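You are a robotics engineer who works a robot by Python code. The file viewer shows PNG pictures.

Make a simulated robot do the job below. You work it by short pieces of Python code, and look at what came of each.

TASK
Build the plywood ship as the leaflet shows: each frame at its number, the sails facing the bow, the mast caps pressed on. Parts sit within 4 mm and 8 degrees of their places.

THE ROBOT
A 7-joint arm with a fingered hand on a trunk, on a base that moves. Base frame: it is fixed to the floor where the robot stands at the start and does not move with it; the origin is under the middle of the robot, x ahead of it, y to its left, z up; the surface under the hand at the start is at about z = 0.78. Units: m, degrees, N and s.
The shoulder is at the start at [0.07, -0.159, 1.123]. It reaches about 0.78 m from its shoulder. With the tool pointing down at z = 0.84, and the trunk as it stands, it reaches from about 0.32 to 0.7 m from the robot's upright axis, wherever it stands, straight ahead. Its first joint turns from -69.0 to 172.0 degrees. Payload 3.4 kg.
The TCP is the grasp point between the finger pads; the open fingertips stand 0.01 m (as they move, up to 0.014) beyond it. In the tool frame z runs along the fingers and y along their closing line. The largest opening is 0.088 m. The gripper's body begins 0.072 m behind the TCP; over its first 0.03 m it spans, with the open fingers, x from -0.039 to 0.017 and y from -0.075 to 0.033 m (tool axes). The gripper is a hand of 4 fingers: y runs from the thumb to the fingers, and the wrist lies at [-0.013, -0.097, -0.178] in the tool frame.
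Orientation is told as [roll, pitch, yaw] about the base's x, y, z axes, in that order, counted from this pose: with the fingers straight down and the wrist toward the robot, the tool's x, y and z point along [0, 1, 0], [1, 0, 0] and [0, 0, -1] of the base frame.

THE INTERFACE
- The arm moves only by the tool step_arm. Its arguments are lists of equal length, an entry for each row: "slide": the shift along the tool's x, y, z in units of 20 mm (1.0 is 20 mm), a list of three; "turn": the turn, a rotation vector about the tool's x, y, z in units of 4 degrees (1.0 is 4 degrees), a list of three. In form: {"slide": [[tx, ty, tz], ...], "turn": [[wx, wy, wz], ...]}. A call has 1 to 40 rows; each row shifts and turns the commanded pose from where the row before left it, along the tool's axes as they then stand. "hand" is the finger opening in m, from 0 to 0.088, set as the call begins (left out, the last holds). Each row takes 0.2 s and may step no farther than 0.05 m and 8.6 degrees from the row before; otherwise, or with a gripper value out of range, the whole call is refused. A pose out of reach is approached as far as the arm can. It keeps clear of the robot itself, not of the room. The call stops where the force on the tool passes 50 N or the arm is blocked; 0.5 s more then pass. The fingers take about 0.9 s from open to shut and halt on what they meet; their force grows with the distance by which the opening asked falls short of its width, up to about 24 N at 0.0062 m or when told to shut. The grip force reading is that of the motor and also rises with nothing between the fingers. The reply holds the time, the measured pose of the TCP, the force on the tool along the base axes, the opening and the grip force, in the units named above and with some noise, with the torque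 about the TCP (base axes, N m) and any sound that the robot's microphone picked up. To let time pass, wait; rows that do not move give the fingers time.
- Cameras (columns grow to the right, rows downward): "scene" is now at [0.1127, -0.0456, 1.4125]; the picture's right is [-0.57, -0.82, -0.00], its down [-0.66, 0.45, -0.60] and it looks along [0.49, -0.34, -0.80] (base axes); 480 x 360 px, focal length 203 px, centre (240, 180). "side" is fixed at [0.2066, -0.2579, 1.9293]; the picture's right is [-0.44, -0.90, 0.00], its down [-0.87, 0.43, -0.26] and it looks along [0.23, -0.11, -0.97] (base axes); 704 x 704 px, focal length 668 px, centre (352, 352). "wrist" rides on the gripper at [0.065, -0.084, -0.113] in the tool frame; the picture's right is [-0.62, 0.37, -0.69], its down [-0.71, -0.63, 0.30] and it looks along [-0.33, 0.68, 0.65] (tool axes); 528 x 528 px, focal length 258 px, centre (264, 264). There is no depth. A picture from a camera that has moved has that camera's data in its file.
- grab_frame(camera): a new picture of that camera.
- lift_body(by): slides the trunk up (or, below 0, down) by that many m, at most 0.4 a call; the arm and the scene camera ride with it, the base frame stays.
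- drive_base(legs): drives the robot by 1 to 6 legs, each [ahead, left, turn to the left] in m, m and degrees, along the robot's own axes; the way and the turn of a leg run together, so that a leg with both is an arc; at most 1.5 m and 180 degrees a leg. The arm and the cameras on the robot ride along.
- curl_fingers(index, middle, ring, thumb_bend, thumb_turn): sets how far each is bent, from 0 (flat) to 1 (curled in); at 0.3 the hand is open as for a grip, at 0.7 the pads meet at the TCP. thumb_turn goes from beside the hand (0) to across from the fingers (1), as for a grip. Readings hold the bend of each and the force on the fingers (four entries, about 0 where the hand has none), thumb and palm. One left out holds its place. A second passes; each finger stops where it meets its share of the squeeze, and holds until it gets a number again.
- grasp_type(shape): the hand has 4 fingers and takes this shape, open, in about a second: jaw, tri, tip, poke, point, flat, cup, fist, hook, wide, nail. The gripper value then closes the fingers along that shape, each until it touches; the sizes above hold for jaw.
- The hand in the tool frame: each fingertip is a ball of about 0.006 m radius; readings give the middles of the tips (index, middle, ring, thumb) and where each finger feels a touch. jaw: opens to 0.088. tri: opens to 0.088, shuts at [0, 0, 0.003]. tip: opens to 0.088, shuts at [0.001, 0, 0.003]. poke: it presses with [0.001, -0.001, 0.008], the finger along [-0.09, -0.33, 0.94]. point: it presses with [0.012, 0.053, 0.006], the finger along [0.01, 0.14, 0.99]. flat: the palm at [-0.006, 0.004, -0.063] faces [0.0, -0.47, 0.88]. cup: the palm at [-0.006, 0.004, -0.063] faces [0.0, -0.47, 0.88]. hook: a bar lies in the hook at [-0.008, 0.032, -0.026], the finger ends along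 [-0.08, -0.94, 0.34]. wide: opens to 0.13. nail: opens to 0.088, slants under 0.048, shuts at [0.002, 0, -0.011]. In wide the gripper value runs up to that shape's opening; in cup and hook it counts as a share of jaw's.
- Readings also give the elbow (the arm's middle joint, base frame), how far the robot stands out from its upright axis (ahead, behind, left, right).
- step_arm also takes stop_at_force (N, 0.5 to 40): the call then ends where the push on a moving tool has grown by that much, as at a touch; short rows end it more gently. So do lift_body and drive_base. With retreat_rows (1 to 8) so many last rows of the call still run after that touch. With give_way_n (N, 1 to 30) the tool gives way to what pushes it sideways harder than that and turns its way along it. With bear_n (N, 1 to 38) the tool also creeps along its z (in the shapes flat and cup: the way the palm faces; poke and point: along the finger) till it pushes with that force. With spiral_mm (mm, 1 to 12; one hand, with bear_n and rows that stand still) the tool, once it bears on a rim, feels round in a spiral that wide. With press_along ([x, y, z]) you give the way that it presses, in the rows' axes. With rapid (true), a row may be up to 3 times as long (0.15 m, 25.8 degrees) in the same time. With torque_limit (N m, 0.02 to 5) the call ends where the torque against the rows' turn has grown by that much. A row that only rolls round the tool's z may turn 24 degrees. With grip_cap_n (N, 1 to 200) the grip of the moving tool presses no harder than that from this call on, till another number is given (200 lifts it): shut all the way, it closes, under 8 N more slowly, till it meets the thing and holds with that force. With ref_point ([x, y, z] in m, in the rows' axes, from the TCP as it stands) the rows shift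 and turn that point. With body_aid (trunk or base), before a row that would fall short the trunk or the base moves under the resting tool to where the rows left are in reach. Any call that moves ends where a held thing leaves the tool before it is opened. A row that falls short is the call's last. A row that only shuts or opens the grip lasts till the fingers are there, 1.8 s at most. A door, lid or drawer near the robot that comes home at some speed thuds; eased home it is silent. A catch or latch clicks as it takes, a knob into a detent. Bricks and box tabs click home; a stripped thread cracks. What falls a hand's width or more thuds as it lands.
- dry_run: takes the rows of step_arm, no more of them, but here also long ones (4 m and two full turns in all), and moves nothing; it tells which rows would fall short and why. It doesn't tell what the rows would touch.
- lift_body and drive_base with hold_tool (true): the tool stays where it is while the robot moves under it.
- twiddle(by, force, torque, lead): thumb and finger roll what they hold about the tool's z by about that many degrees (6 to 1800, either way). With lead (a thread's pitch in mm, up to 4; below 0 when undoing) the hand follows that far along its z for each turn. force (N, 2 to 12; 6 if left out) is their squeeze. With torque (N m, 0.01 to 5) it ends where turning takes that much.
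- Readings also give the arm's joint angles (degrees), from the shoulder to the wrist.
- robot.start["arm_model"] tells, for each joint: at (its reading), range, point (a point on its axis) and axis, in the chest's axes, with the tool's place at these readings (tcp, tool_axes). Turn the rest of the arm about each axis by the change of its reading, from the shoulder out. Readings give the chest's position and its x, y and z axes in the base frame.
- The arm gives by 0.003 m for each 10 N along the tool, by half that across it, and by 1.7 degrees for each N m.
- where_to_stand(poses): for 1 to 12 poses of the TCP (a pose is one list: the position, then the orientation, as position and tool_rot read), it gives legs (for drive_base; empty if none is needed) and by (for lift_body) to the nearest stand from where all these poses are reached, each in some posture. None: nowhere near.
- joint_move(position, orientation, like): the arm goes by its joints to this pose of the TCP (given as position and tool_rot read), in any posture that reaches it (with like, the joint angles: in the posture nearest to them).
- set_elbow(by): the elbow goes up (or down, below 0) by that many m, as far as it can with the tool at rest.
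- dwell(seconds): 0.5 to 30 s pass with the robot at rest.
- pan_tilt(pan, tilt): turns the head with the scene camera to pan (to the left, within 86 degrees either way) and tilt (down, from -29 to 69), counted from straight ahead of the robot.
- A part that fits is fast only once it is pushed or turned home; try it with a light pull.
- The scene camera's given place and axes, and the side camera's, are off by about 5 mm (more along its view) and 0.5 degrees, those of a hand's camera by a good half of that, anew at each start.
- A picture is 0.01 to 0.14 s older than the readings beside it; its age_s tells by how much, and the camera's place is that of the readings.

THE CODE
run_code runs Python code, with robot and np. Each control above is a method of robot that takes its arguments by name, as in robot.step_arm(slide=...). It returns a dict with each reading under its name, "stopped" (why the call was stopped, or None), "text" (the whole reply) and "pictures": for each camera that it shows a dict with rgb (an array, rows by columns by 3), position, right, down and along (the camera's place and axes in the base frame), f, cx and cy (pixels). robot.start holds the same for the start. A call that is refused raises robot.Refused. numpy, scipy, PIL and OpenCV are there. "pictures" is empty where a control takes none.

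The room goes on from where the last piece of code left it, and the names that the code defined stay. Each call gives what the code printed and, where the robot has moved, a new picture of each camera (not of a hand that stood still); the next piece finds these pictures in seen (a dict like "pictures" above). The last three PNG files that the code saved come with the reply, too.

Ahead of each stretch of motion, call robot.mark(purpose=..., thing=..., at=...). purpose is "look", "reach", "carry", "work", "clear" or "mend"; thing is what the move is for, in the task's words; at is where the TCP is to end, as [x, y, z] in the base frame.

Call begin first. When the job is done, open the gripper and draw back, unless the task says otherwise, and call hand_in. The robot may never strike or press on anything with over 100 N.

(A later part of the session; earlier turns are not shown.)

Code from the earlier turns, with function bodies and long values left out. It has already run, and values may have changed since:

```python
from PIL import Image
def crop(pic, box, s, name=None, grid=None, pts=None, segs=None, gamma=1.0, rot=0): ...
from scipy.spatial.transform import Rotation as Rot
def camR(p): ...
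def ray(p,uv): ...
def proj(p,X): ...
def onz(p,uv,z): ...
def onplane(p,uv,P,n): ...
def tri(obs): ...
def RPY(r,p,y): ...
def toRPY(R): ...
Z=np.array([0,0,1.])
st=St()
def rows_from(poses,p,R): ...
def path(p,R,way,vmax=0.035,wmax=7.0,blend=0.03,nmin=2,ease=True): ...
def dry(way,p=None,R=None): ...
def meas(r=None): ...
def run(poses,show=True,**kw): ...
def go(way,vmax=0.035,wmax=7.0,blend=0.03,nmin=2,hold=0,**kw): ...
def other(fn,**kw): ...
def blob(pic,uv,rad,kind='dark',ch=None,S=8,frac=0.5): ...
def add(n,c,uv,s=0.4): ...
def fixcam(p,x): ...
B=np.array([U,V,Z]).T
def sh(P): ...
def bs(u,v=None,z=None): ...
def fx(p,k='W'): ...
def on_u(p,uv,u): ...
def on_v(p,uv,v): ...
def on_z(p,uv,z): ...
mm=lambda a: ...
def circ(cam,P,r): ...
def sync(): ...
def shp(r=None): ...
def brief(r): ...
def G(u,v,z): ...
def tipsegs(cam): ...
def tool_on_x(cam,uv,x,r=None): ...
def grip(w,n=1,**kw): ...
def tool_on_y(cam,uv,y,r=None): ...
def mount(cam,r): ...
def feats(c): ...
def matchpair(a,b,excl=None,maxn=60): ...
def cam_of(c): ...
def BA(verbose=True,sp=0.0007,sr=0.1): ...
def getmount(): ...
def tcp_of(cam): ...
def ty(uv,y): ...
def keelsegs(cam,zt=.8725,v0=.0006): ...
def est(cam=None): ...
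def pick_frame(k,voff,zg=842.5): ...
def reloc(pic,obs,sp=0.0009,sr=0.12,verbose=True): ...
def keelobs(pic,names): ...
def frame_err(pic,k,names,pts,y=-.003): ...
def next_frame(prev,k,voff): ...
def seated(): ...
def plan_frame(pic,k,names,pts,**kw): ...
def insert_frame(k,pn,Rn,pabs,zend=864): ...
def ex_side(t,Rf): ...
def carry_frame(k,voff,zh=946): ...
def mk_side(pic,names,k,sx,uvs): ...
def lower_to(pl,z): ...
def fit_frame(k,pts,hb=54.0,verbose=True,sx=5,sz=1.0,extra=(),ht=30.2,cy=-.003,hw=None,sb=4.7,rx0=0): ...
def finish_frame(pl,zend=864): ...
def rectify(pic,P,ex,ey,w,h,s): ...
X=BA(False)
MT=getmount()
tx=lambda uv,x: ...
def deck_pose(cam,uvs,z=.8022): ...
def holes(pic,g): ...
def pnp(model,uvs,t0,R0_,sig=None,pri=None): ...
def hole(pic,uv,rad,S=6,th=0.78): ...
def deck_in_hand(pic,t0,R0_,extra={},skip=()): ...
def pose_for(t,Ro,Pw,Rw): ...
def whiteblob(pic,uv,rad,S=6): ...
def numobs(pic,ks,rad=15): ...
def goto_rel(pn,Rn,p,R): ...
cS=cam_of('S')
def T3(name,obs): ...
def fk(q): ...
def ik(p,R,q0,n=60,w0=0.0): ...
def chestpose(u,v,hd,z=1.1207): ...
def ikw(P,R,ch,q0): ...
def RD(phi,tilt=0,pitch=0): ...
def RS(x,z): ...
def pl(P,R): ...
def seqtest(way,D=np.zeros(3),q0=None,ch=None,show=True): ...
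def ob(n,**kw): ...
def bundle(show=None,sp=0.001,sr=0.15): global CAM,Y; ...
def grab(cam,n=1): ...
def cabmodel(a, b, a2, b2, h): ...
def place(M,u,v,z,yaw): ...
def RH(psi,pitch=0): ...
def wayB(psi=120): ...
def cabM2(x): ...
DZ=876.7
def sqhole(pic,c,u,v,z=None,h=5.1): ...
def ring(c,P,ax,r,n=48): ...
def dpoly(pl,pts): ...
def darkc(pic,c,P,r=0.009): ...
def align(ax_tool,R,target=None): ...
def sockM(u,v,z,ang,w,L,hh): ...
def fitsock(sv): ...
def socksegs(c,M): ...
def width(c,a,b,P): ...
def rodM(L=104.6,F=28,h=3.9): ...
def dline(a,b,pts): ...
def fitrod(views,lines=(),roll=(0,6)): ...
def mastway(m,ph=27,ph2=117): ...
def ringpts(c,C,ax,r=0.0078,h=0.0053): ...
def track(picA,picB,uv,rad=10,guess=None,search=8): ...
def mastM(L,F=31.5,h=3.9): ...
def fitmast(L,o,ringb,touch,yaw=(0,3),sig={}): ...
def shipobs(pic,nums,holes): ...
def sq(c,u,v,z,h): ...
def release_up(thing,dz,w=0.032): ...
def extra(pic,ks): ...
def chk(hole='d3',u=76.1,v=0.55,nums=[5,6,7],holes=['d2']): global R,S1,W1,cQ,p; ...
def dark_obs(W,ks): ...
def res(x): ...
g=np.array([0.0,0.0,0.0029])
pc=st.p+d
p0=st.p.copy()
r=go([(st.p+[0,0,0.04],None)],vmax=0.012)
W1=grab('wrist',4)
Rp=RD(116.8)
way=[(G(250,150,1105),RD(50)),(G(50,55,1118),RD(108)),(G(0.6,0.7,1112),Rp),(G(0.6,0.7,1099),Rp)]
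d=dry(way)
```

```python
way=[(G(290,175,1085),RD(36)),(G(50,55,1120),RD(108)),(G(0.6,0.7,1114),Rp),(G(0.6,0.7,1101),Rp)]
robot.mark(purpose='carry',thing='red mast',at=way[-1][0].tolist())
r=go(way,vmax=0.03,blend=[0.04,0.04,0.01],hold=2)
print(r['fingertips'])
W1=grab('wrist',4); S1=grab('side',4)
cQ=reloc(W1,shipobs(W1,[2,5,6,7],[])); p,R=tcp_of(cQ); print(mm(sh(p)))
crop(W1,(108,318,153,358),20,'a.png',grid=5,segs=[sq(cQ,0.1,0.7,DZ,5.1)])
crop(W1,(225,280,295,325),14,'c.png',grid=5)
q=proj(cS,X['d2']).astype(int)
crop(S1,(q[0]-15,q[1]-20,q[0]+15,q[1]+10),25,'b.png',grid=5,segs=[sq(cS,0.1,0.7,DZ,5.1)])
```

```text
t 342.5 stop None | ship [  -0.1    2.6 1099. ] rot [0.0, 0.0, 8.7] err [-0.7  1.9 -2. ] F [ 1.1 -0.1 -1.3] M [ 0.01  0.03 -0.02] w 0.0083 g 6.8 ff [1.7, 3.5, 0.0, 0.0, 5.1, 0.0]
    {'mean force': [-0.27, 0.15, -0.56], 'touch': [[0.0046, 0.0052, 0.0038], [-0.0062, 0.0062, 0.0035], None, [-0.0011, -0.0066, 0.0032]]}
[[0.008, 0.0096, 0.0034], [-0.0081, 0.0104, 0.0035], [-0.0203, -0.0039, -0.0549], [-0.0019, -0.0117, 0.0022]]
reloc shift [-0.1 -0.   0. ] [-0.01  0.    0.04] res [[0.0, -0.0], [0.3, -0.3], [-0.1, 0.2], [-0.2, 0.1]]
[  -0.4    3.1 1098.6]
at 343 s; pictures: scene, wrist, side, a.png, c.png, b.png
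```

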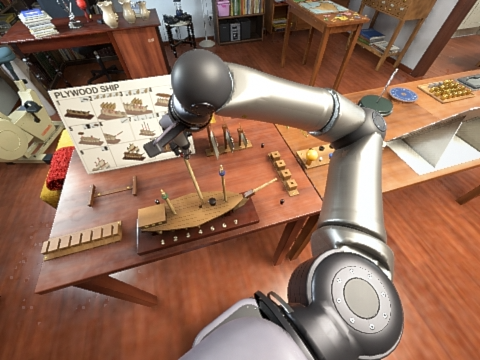

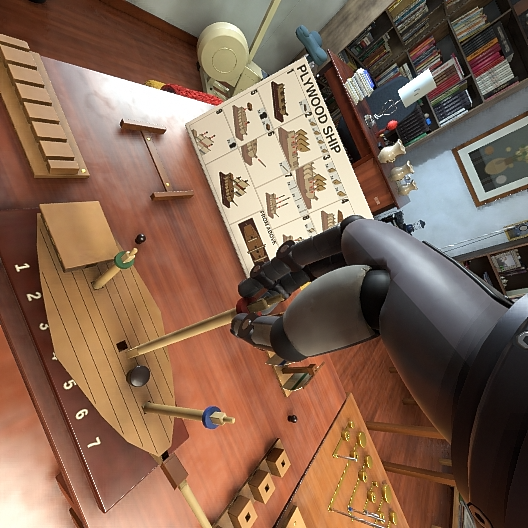

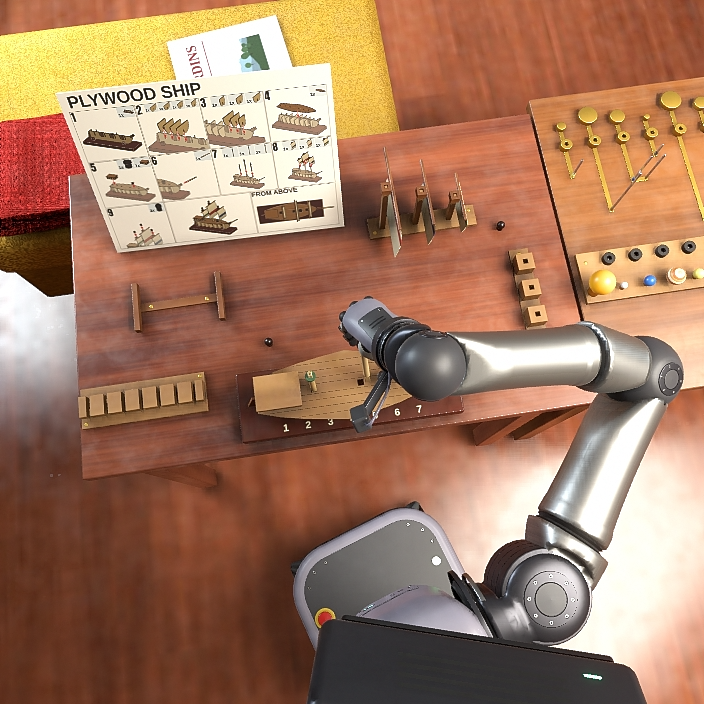

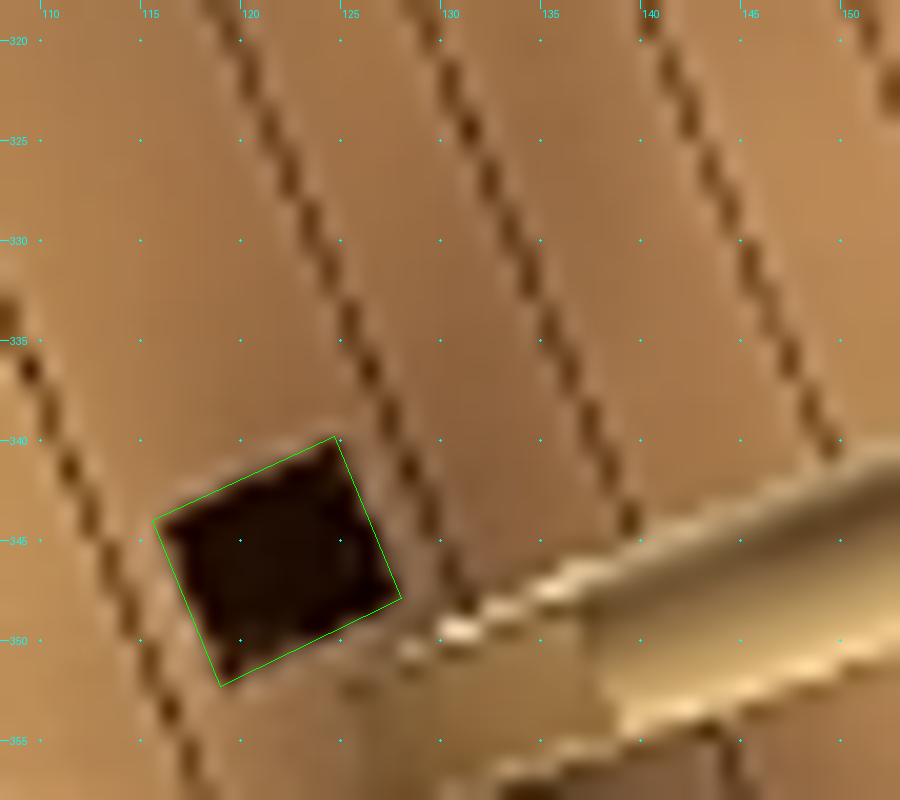

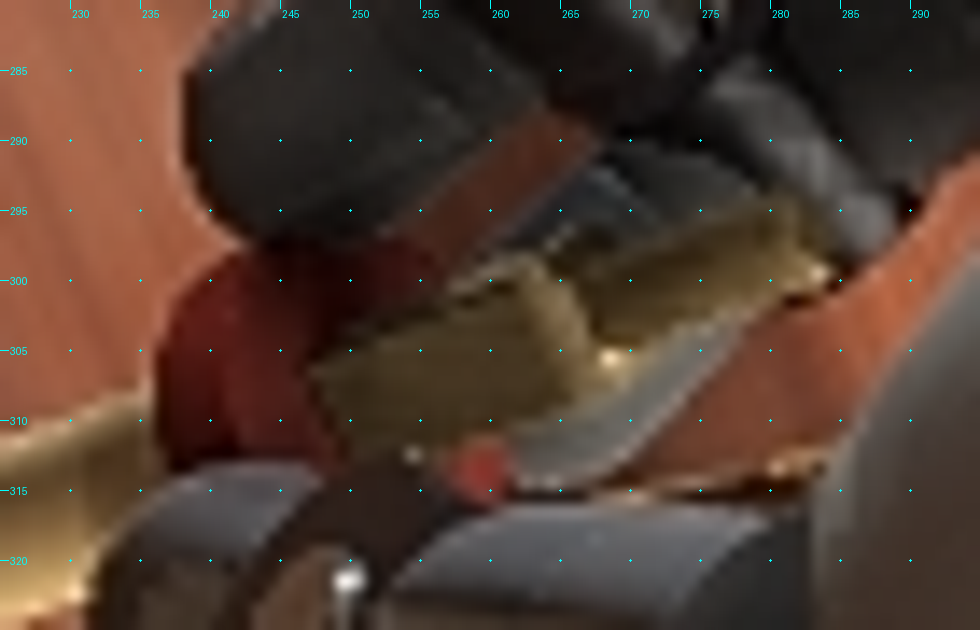

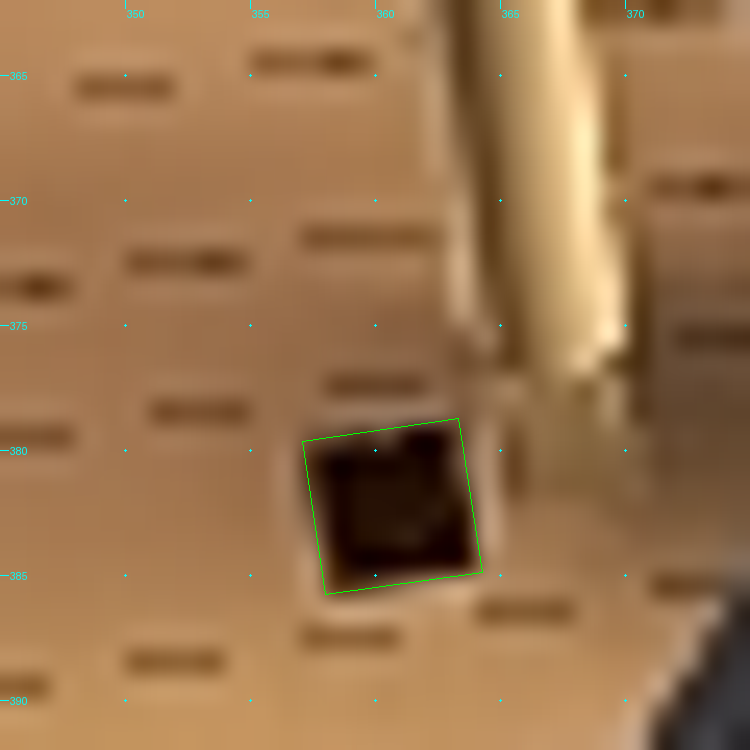

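```python
seq=[W1]
for i in range(3):
    r=robot.dwell(seconds=0.7)
    seq.append(grab('wrist',4))
    print(r['t'],r['gripper_width'],r['grasp_force'],(np.array(r['fingertips'])[[0,1,3]]*1000).round(1).tolist(),r.get('finger forces'))
im=Image.new('RGB',(1080,540))
for i,w in enumerate(seq):
    im.paste(crop(w,(115,338,145,368),9,grid=10),((i%4)*270,0))
    im.paste(crop(w,(228,278,288,338),4.5,grid=10),((i%4)*270,270))
im.save('b.png')
W1=seq[-1]
cQ=reloc(W1,shipobs(W1,[1,2,6,7],['d2'])); p,R=tcp_of(cQ); print(mm(sh(p)))
crop(W1,(114,338,149,368),28,'a.png',grid=5,segs=[sq(cQ,0.1,0.7,DZ,5.1)])
crop(W1,(225,280,295,325),14,'c.png',grid=5)
```

```text
343.2 0.0103 6.2 [[6.6, 9.6, 2.8], [-8.1, 10.4, 3.5], [-1.9, -11.7, 2.2]] [2.3, 3.6, 0.0, 0.1, 5.5, 0.0]
343.9 0.0115 6.4 [[6.7, 10.7, 2.9], [-8.1, 10.4, 3.5], [-0.1, -11.7, 1.5]] [2.3, 3.5, 0.1, 0.1, 5.4, 0.1]
344.6 0.0115 6.4 [[6.7, 10.7, 2.9], [-8.1, 10.4, 3.5], [-0.1, -11.7, 1.5]] [2.3, 3.4, 0.1, 0.1, 5.5, 0.0]
reloc shift [-0.3  0.   0.1] [-0.03 -0.01  0.02] res [[0.1, 0.1], [0.1, 0.1], [-0.1, 0.2], [-0.2, 0.2], [0.0, -0.3]]
[  -0.5    3.2 1098.6]
at 345 s; pictures: scene, wrist, side, b.png, a.png, c.png
```

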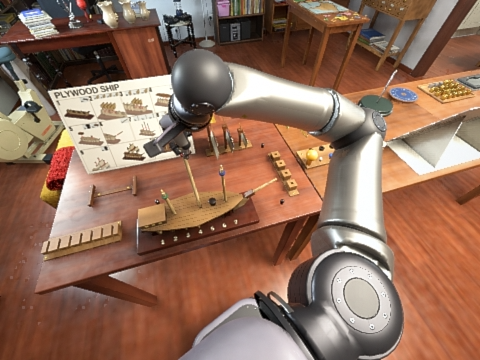

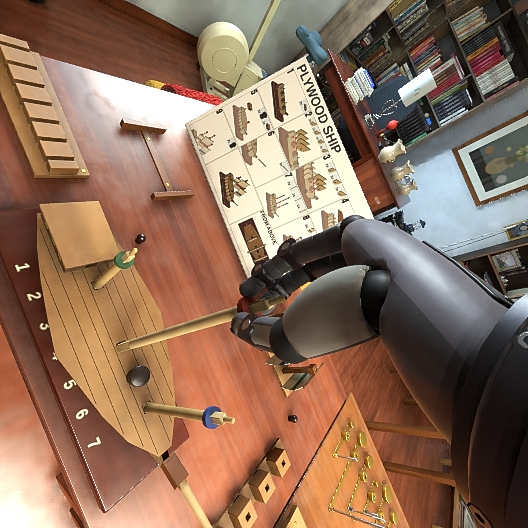

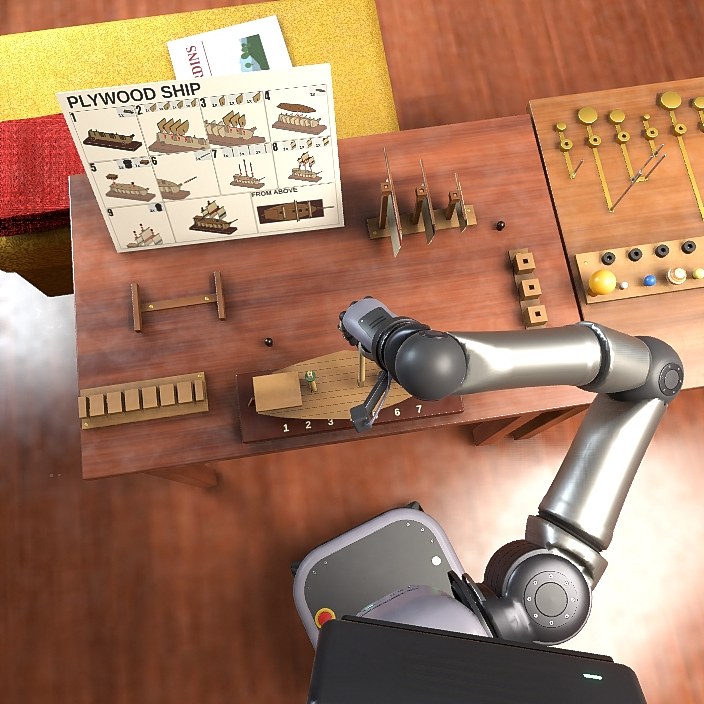

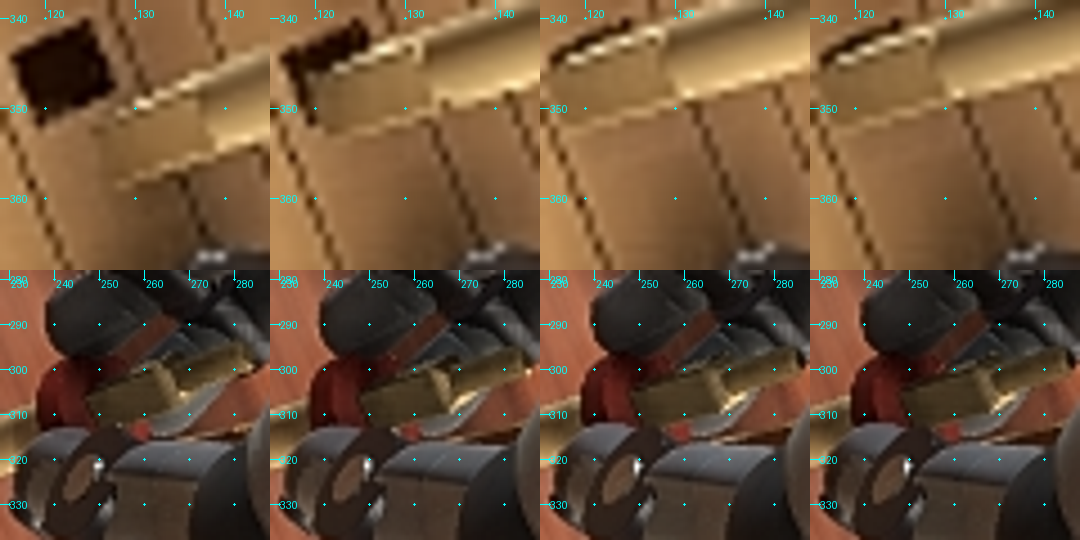

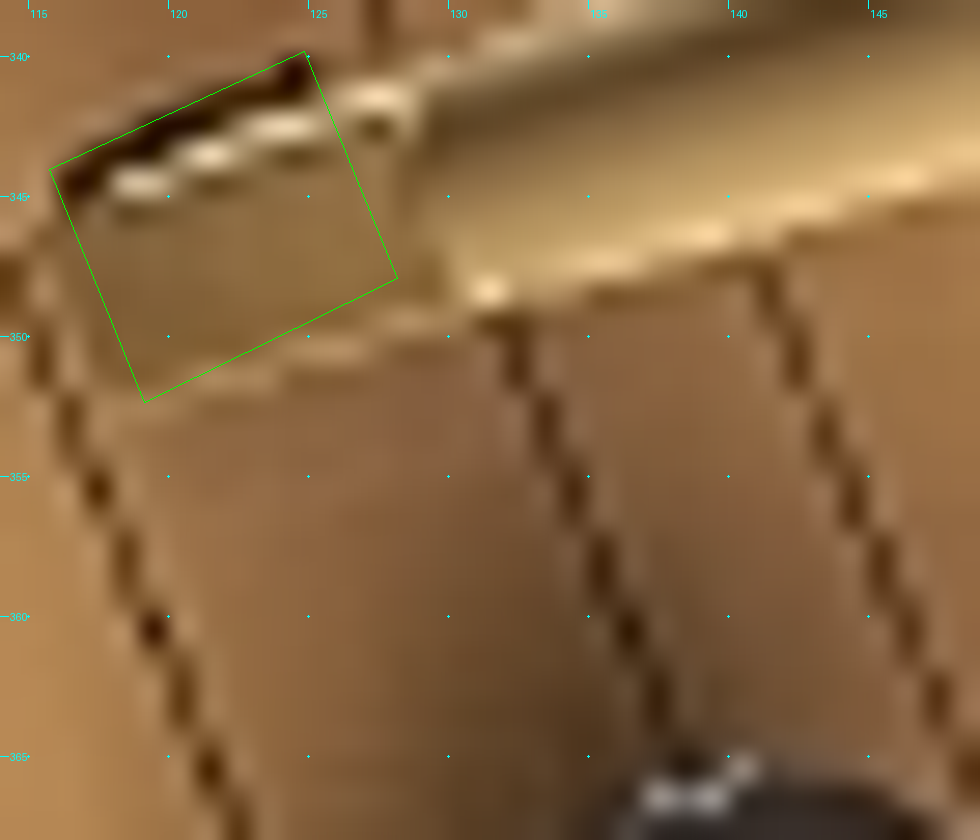

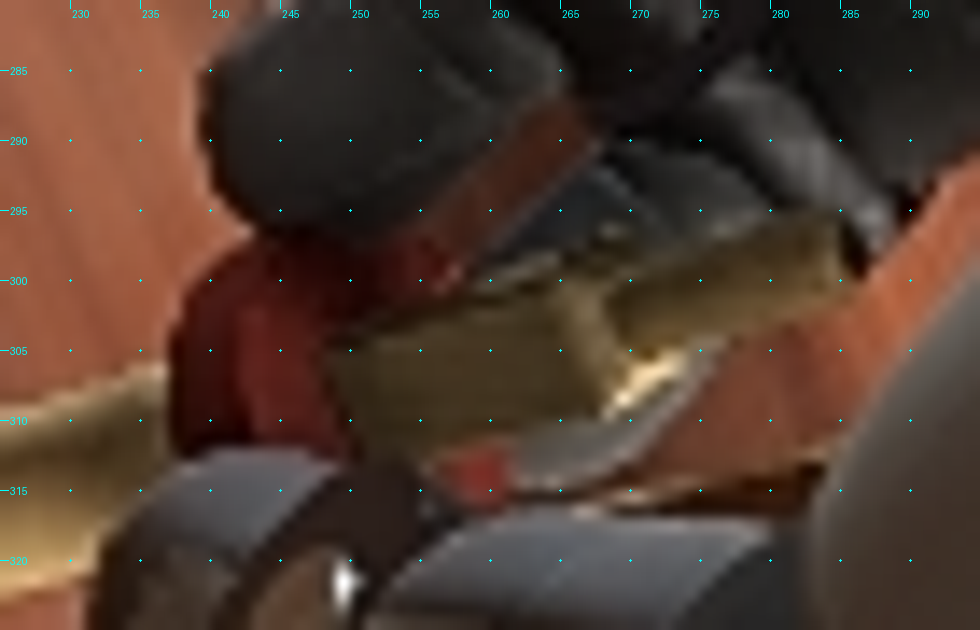

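```python
o={'eA':(115.3,346.0),'eB':(117.7,352.6),'sA':(127.7,342.3),'sB':(130.1,348.9),'top':(285.3,297.8),'hA':(248.2,305.2),'tA':(263.7,300.8),'tB':(267.6,309.7)}
rb=[(237.3,311),(236.9,306),(237.8,302),(240,298.8),(242.3,297.2)]
tm,Rm,MM=fitmast(207.0,o,rb,(-0.4,0.5))
print(mm(sh(p)), 'foot',mm(sh(p+R@tm)),'axis',(B.T@R@Rm[:,2]).round(4),'x axis',(B.T@R@Rm[:,0]).round(3))
S1=grab('side',4)
q=proj(cS,X['d2']).astype(int)
crop(S1,(q[0]-15,q[1]-20,q[0]+15,q[1]+10),25,'b.png',grid=5,segs=[sq(cS,0.1,0.7,DZ,5.1)],pts=[proj(cS,p+R@(tm+Rm@MM[k])) for k in ('eA','eB','sA','sB')])
```

```text
collar [-0.82  0.49  1.6 ] rot [-2.59  0.04 -0.06] [207.   32.8   3.9] sd [0.25 0.34 0.48 0.12 0.1  1.9 ] max 1.6 foot [  3.5  -7.8 208.4]
[  -0.5    3.2 1098.6] foot [ -0.1  -5.7 890.3] axis [0.0002 0.0465 0.9989] x axis [ 1.    -0.002 -0.   ]
at 345 s; pictures: b.png
```

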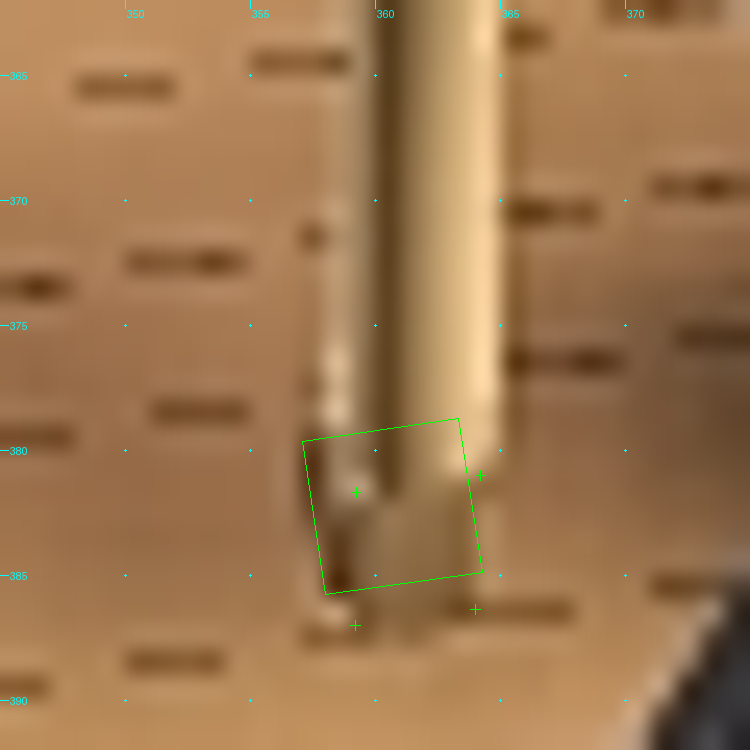

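```python
Rw=B.copy()
pn,Rn=pose_for(tm,Rm,G(0.1,0.7,879.2),Rw)
pc,Rc=goto_rel(pn,Rn,p,R)
print(mm(sh(pn)),mm(sh(pc)),np.degrees(Rot.from_matrix(Rn@R.T).as_rotvec()).round(2))
robot.mark(purpose='carry',thing='red mast',at=pc.tolist())
r=go([(pc,Rc)],nmin=5,hold=4)
chk('d2',0.1,0.7,[1,2,6,7],[])
```

```text
[  -0.4   -0.2 1087.8] [   0.7   -2.6 1090.1] [-0.83 -2.54  0.11]
t 346.5 stop None | ship [  -0.9   -0.3 1087.9] rot [-1.2, -2.1, 8.8] err [-1.7  2.3 -2.2] F [-0.1 -0.1 -0.4] M [-0.01  0.03  0.  ] w 0.0118 g 6.5 ff [2.7, 4.4, 0.0, 0.0, 5.7, 0.0]
    {'mean force': [-0.24, 0.14, -0.13], 'touch': [[0.0045, 0.0053, 0.0032], [-0.0052, 0.0058, 0.0024], None, [-0.0004, -0.0077, 0.0018]]}
reloc shift [0.2 0.3 0.1] [-0.01  0.04 -0.01] res [[-0.0, -0.0], [0.1, -0.0], [0.0, 0.0], [0.0, 0.0]]
[   0.4    0.5 1088. ] foot [  1.2   0.9 879.4] axis [-0.0012  0.0022  1.    ] x axis [ 1.    -0.004  0.001]
[[115.2, 346.0], [117.9, 352.5], [127.1, 342.2], [130.0, 349.3]]
at 347 s; pictures: scene, wrist, side, a.png, b.png
```

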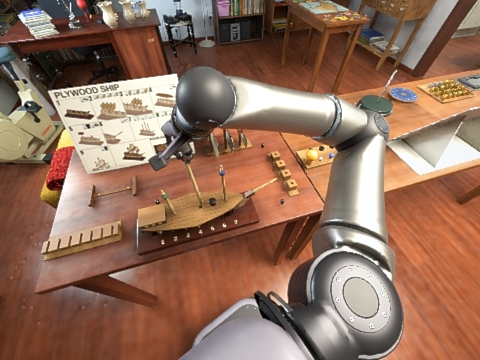

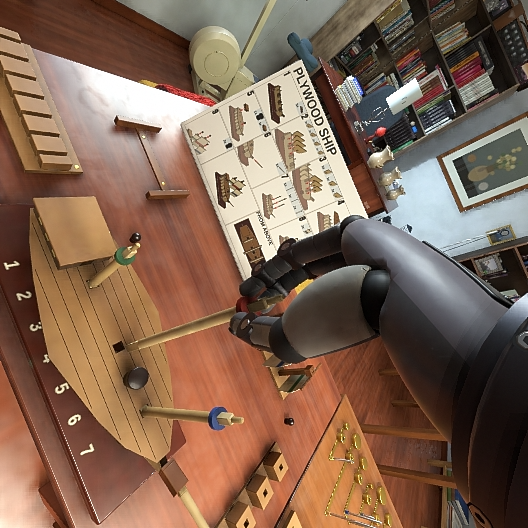

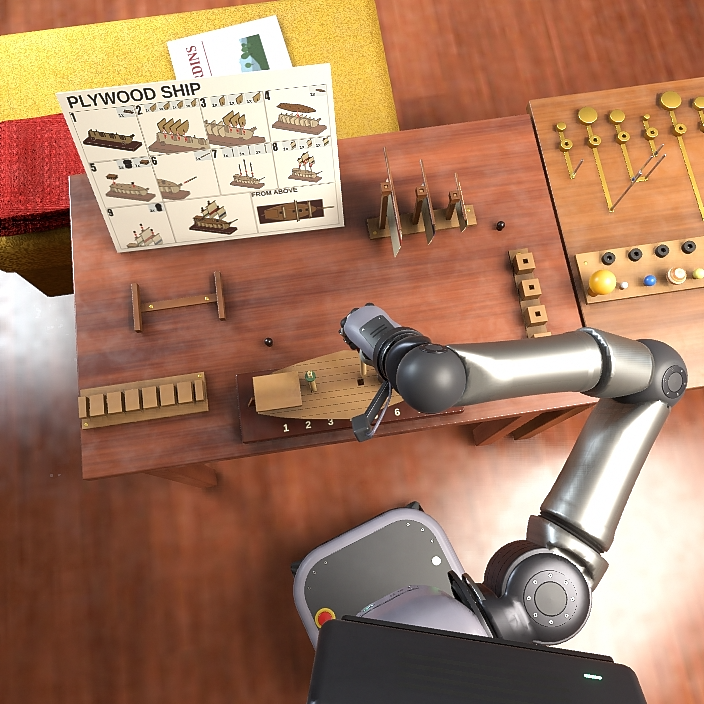

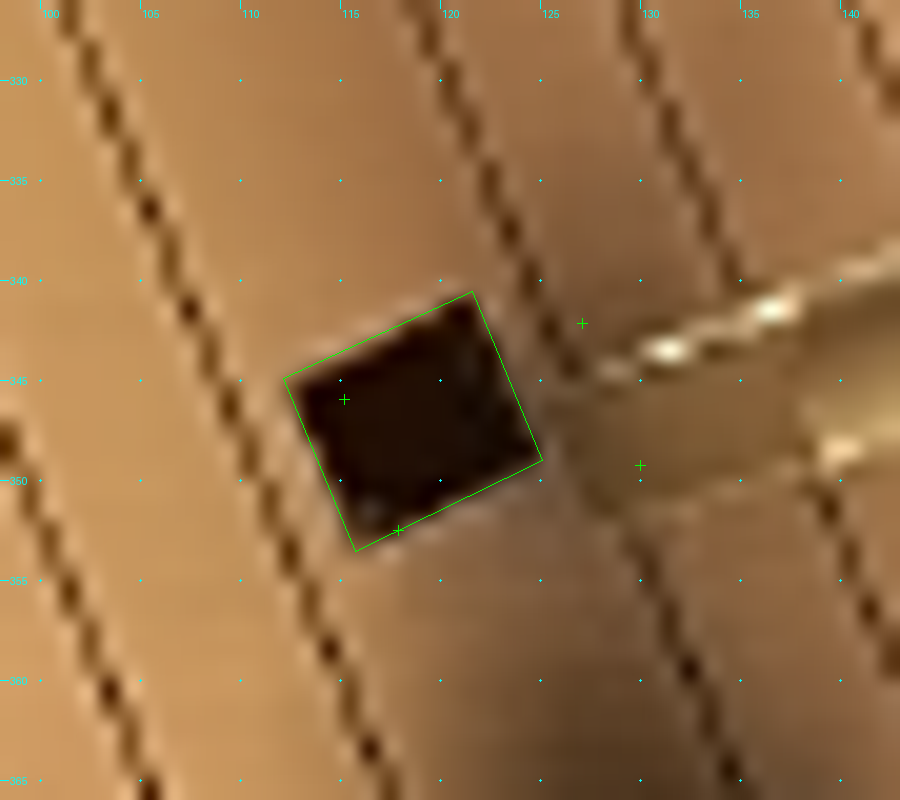

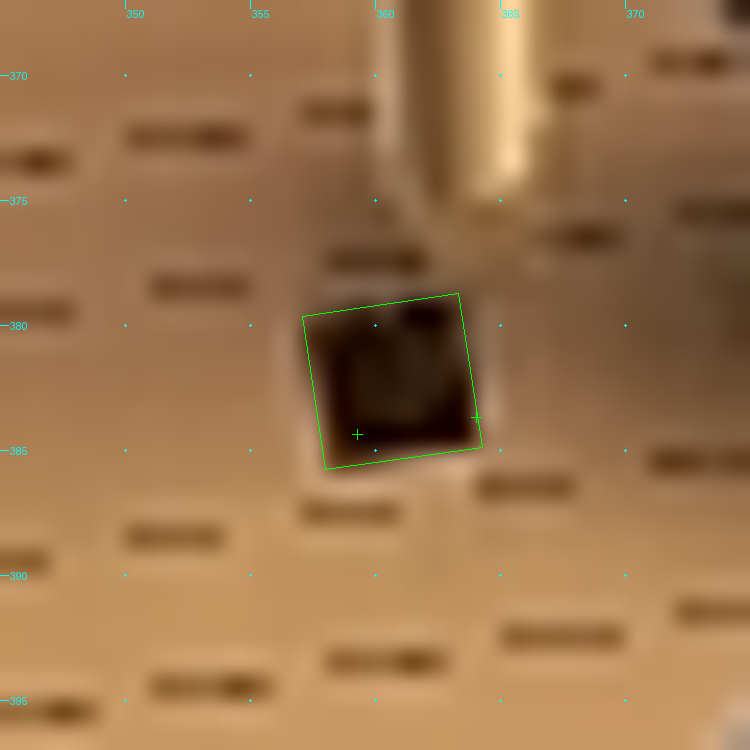

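```python
seq=[W1]
print(st.last['fingertips'])
for i in range(7):
    r=robot.dwell(seconds=0.5)
    seq.append(grab('wrist',3))
    print(r['t'],r['gripper_width'],r['grasp_force'],(np.array(r['fingertips'])[[0,1,3]]*1000).round(1).tolist(),r.get('finger forces'))
im=Image.new('RGB',(1080,1080))
for i,w in enumerate(seq):
    im.paste(crop(w,(105,330,150,375),6,grid=10),((i%4)*270,(i//4)*270))
    im.paste(crop(w,(228,278,288,338),4.5,grid=10),((i%4)*270,540+(i//4)*270))
im.save('a.png')
```

```text
[[0.0069, 0.0085, 0.0025], [-0.0068, 0.0095, 0.0028], [-0.0203, -0.0039, -0.0549], [-0.0001, -0.0117, 0.0015]]
347.0 0.0118 6.4 [[6.9, 8.5, 2.5], [-6.8, 9.5, 2.8], [-0.1, -11.7, 1.5]] [2.6, 4.5, 0.0, 0.0, 5.7, 0.0]
347.5 0.0118 5.8 [[6.9, 8.5, 2.5], [-6.8, 9.5, 2.8], [-0.1, -11.7, 1.5]] [2.7, 4.6, 0.1, 0.0, 5.7, 0.1]
348.0 0.0118 6.2 [[6.9, 8.5, 2.5], [-6.8, 9.5, 2.8], [-0.1, -11.7, 1.5]] [2.7, 4.5, 0.0, 0.1, 5.7, 0.2]
348.6 0.0118 6.3 [[6.9, 8.5, 2.5], [-6.8, 9.5, 2.8], [-0.1, -11.7, 1.5]] [2.8, 4.6, 0.1, 0.1, 5.7, 0.0]
349.1 0.0118 6.8 [[6.9, 8.5, 2.5], [-6.8, 9.5, 2.8], [-0.1, -11.7, 1.5]] [2.7, 4.5, 0.0, 0.0, 5.7, 0.0]
349.6 0.0118 6.2 [[6.9, 8.5, 2.5], [-6.8, 9.5, 2.8], [-0.1, -11.7, 1.5]] [2.7, 4.5, 0.0, 0.0, 5.8, 0.0]
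350.1 0.0118 6.7 [[6.9, 8.5, 2.5], [-6.8, 9.5, 2.8], [-0.1, -11.7, 1.5]] [2.7, 4.5, 0.0, 0.1, 5.8, 0.0]
at 350 s; pictures: scene, wrist, side, a.png
```

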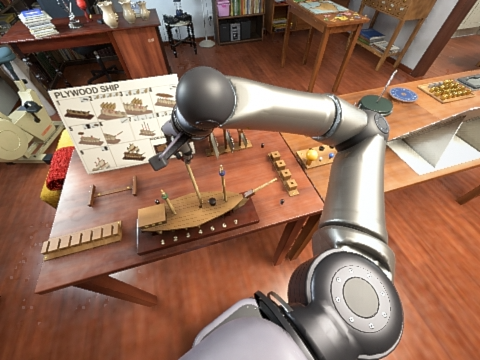

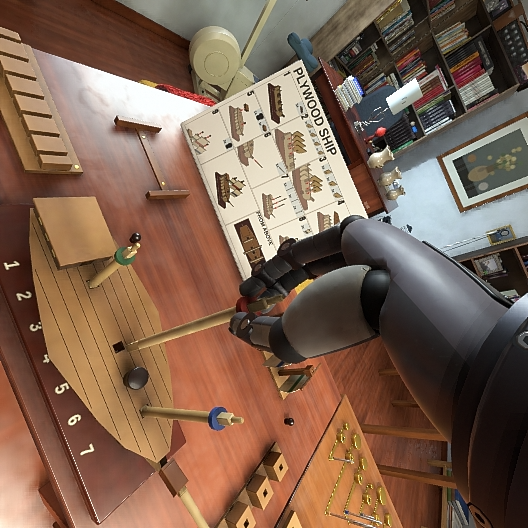

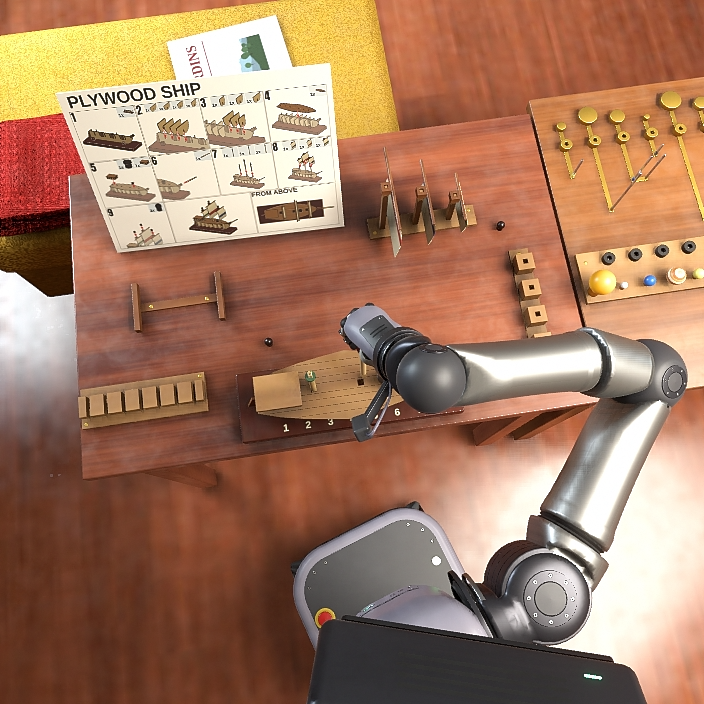

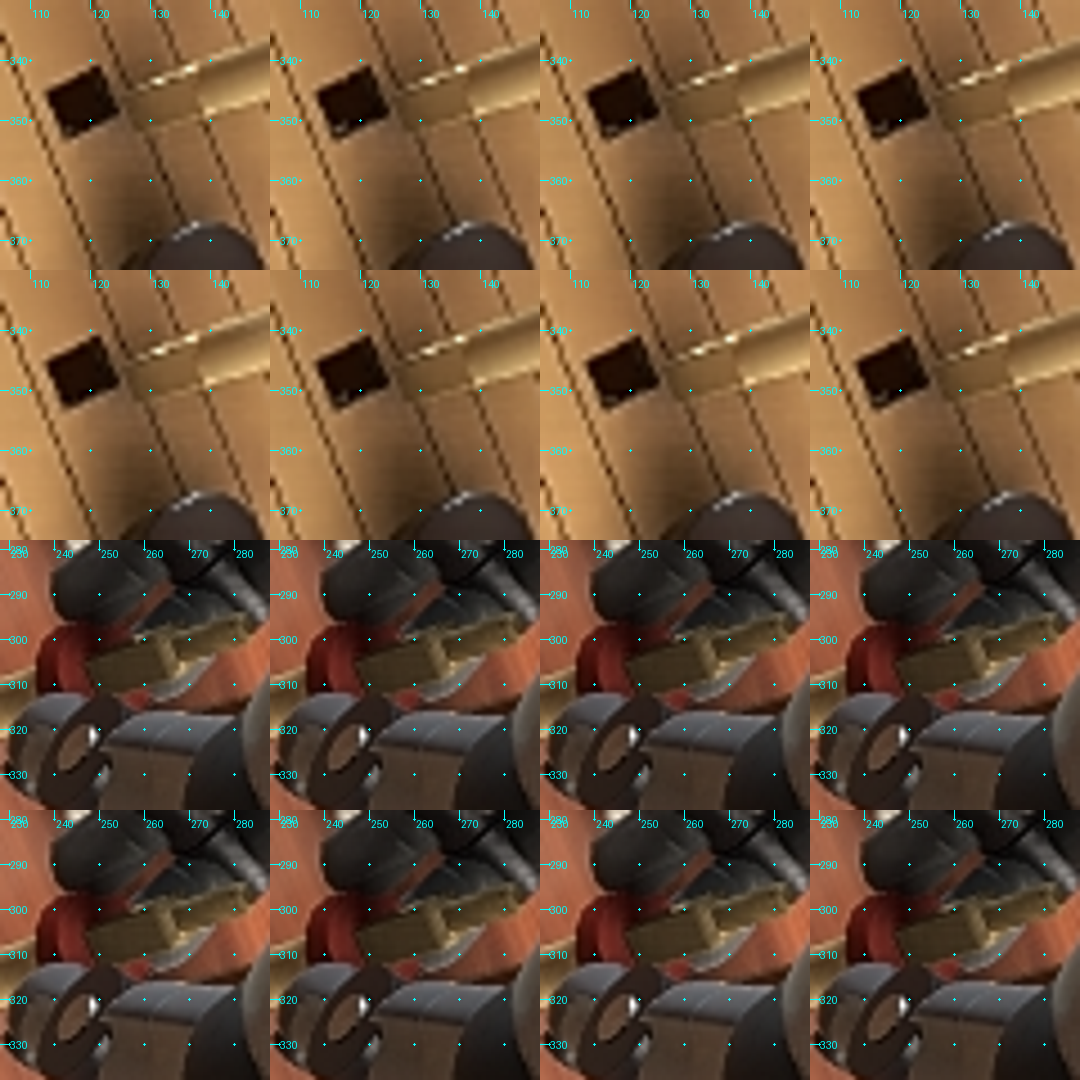

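```python
W1=grab('wrist',5); S1=grab('side',4)
cQ=reloc(W1,shipobs(W1,[1,2,6,7],['d2'])); p,R=tcp_of(cQ); print(mm(sh(p)))
crop(W1,(110,332,145,362),28,'a.png',grid=5,segs=[sq(cQ,0.1,0.7,DZ,5.1)])
crop(W1,(225,280,295,325),14,'c.png',grid=5)
```

```text
reloc shift [-0.3  0.1 -0.5] [-0.01  0.06 -0.03] res [[0.2, -0.0], [0.4, 0.0], [0.3, 0.3], [0.4, 0.2], [-0.9, -0.2]]
[  -0.     0.3 1087.4]
at 350 s; pictures: a.png, c.png
```

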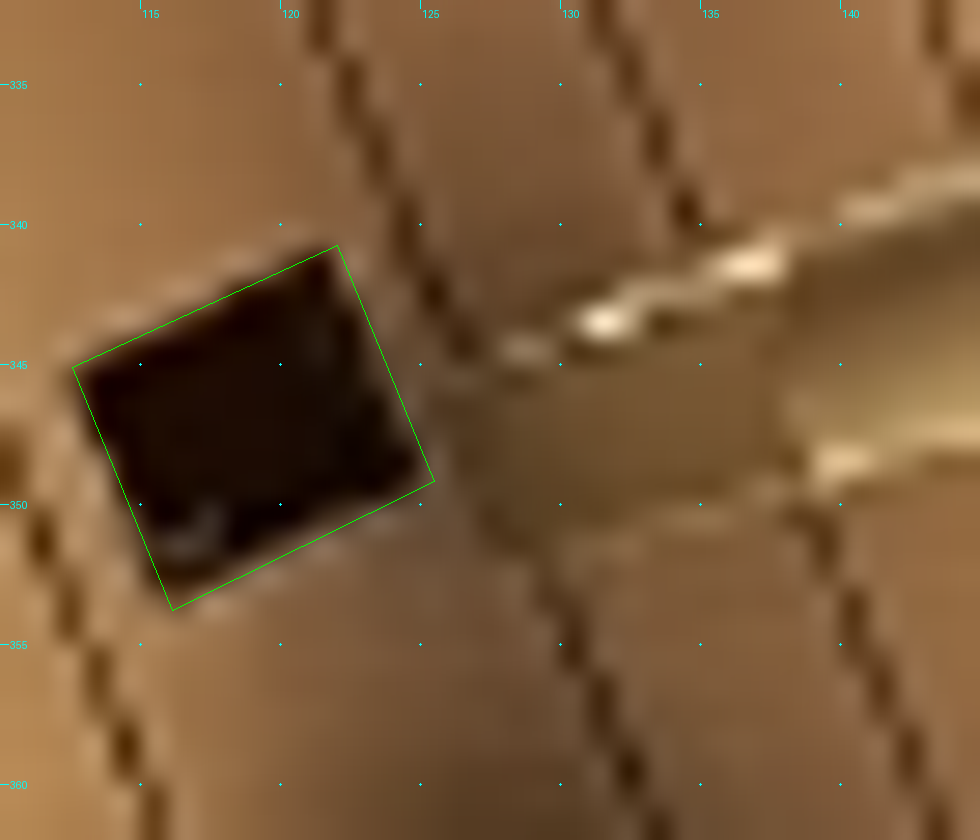

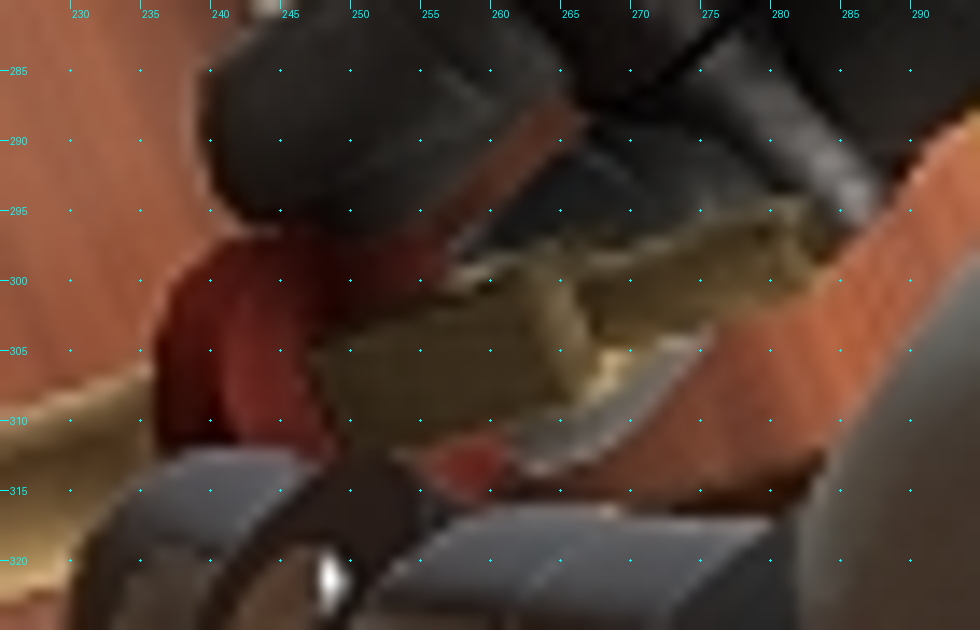

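```python
cQ=reloc(W1,shipobs(W1,[1,2,6,7],[])); p,R=tcp_of(cQ); print(mm(sh(p)))
o={'eA':(125.3,345.9),'eB':(127.8,352.0),'sA':(136.7,342.8),'sB':(139.0,349.2),'top':(282.3,297.3),'hA':(247.0,305.0),'tA':(261.7,300.2),'tB':(265.5,309.2)}
rb=[(236.3,311),(235.9,306),(236.8,302),(239,298.6),(241.3,297.0)]
tm,Rm,MM=fitmast(207.0,o,rb,(-0.3,0.0))
print(mm(sh(p)), 'foot',mm(sh(p+R@tm)),'axis',(B.T@R@Rm[:,2]).round(4),'x axis',(B.T@R@Rm[:,0]).round(3))
pn,Rn=pose_for(tm,Rm,G(0.1,0.7,879.0),B.copy())
pc,Rc=goto_rel(pn,Rn,p,R)
print(mm(sh(pn)),mm(sh(pc)),np.degrees(Rot.from_matrix(Rn@R.T).as_rotvec()).round(2))
robot.mark(purpose='carry',thing='red mast',at=pc.tolist())
r=go([(pc,Rc)],nmin=5,hold=3)
print(r['fingertips'])
chk('d2',0.1,0.7,[1,2,6,7],[])
```

```text
reloc shift [0.1 0.3 0.1] [-0.    0.04 -0.01] res [[-0.0, -0.0], [0.1, -0.0], [0.0, 0.1], [0.0, 0.0]]
[   0.4    0.5 1088. ]
collar [-0.29  0.23  1.64] rot [ 0.09 -1.33  0.07] [207.   32.7   3.8] sd [0.25 0.34 0.49 0.12 0.08 1.92] max 1.2 foot [ -4.7  -1.6 208.6]
[   0.4    0.5 1088. ] foot [  5.7  10.1 879.6] axis [-0.0252 -0.0446  0.9987] x axis [ 1.    -0.002  0.025]
[  -0.     0.4 1087.7] [   0.3   -2.7 1089.8] [2.16 1.99 0.08]
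t 351.8 stop None | ship [  -0.    -0.4 1088.1] rot [1.2, -0.5, 8.7] err [-0.4  2.3 -1.7] F [ 0.2 -0.9 -0.2] M [-0.01 -0.03 -0.03] w 0.0096 g 5.9 ff [1.9, 4.6, 0.0, 0.0, 5.5, 0.0]
    {'mean force': [-0.14, 0.41, -0.35], 'touch': [[0.0045, 0.0057, 0.003], [-0.0048, 0.0068, 0.0028], None, [-0.0002, -0.007, 0.0018]]}
[[0.0085, 0.0101, 0.0041], [-0.007, 0.0094, 0.0037], [-0.0203, -0.0039, -0.0549], [-0.0001, -0.0117, 0.0015]]
reloc shift [-0.   0.2  0.3] [-0.    0.03  0.02] res [[-0.0, -0.1], [0.1, -0.1], [0.1, 0.1], [-0.1, 0.1]]
[  -0.7   -0.2 1087. ] foot [ -0.2   0.3 878.4] axis [-0.0017 -0.0012  1.    ] x axis [ 1.    -0.001  0.002]
[[125.4, 345.9], [128.0, 352.2], [135.9, 342.2], [138.8, 349.0]]
at 352 s; pictures: scene, wrist, side, a.png, b.png
```

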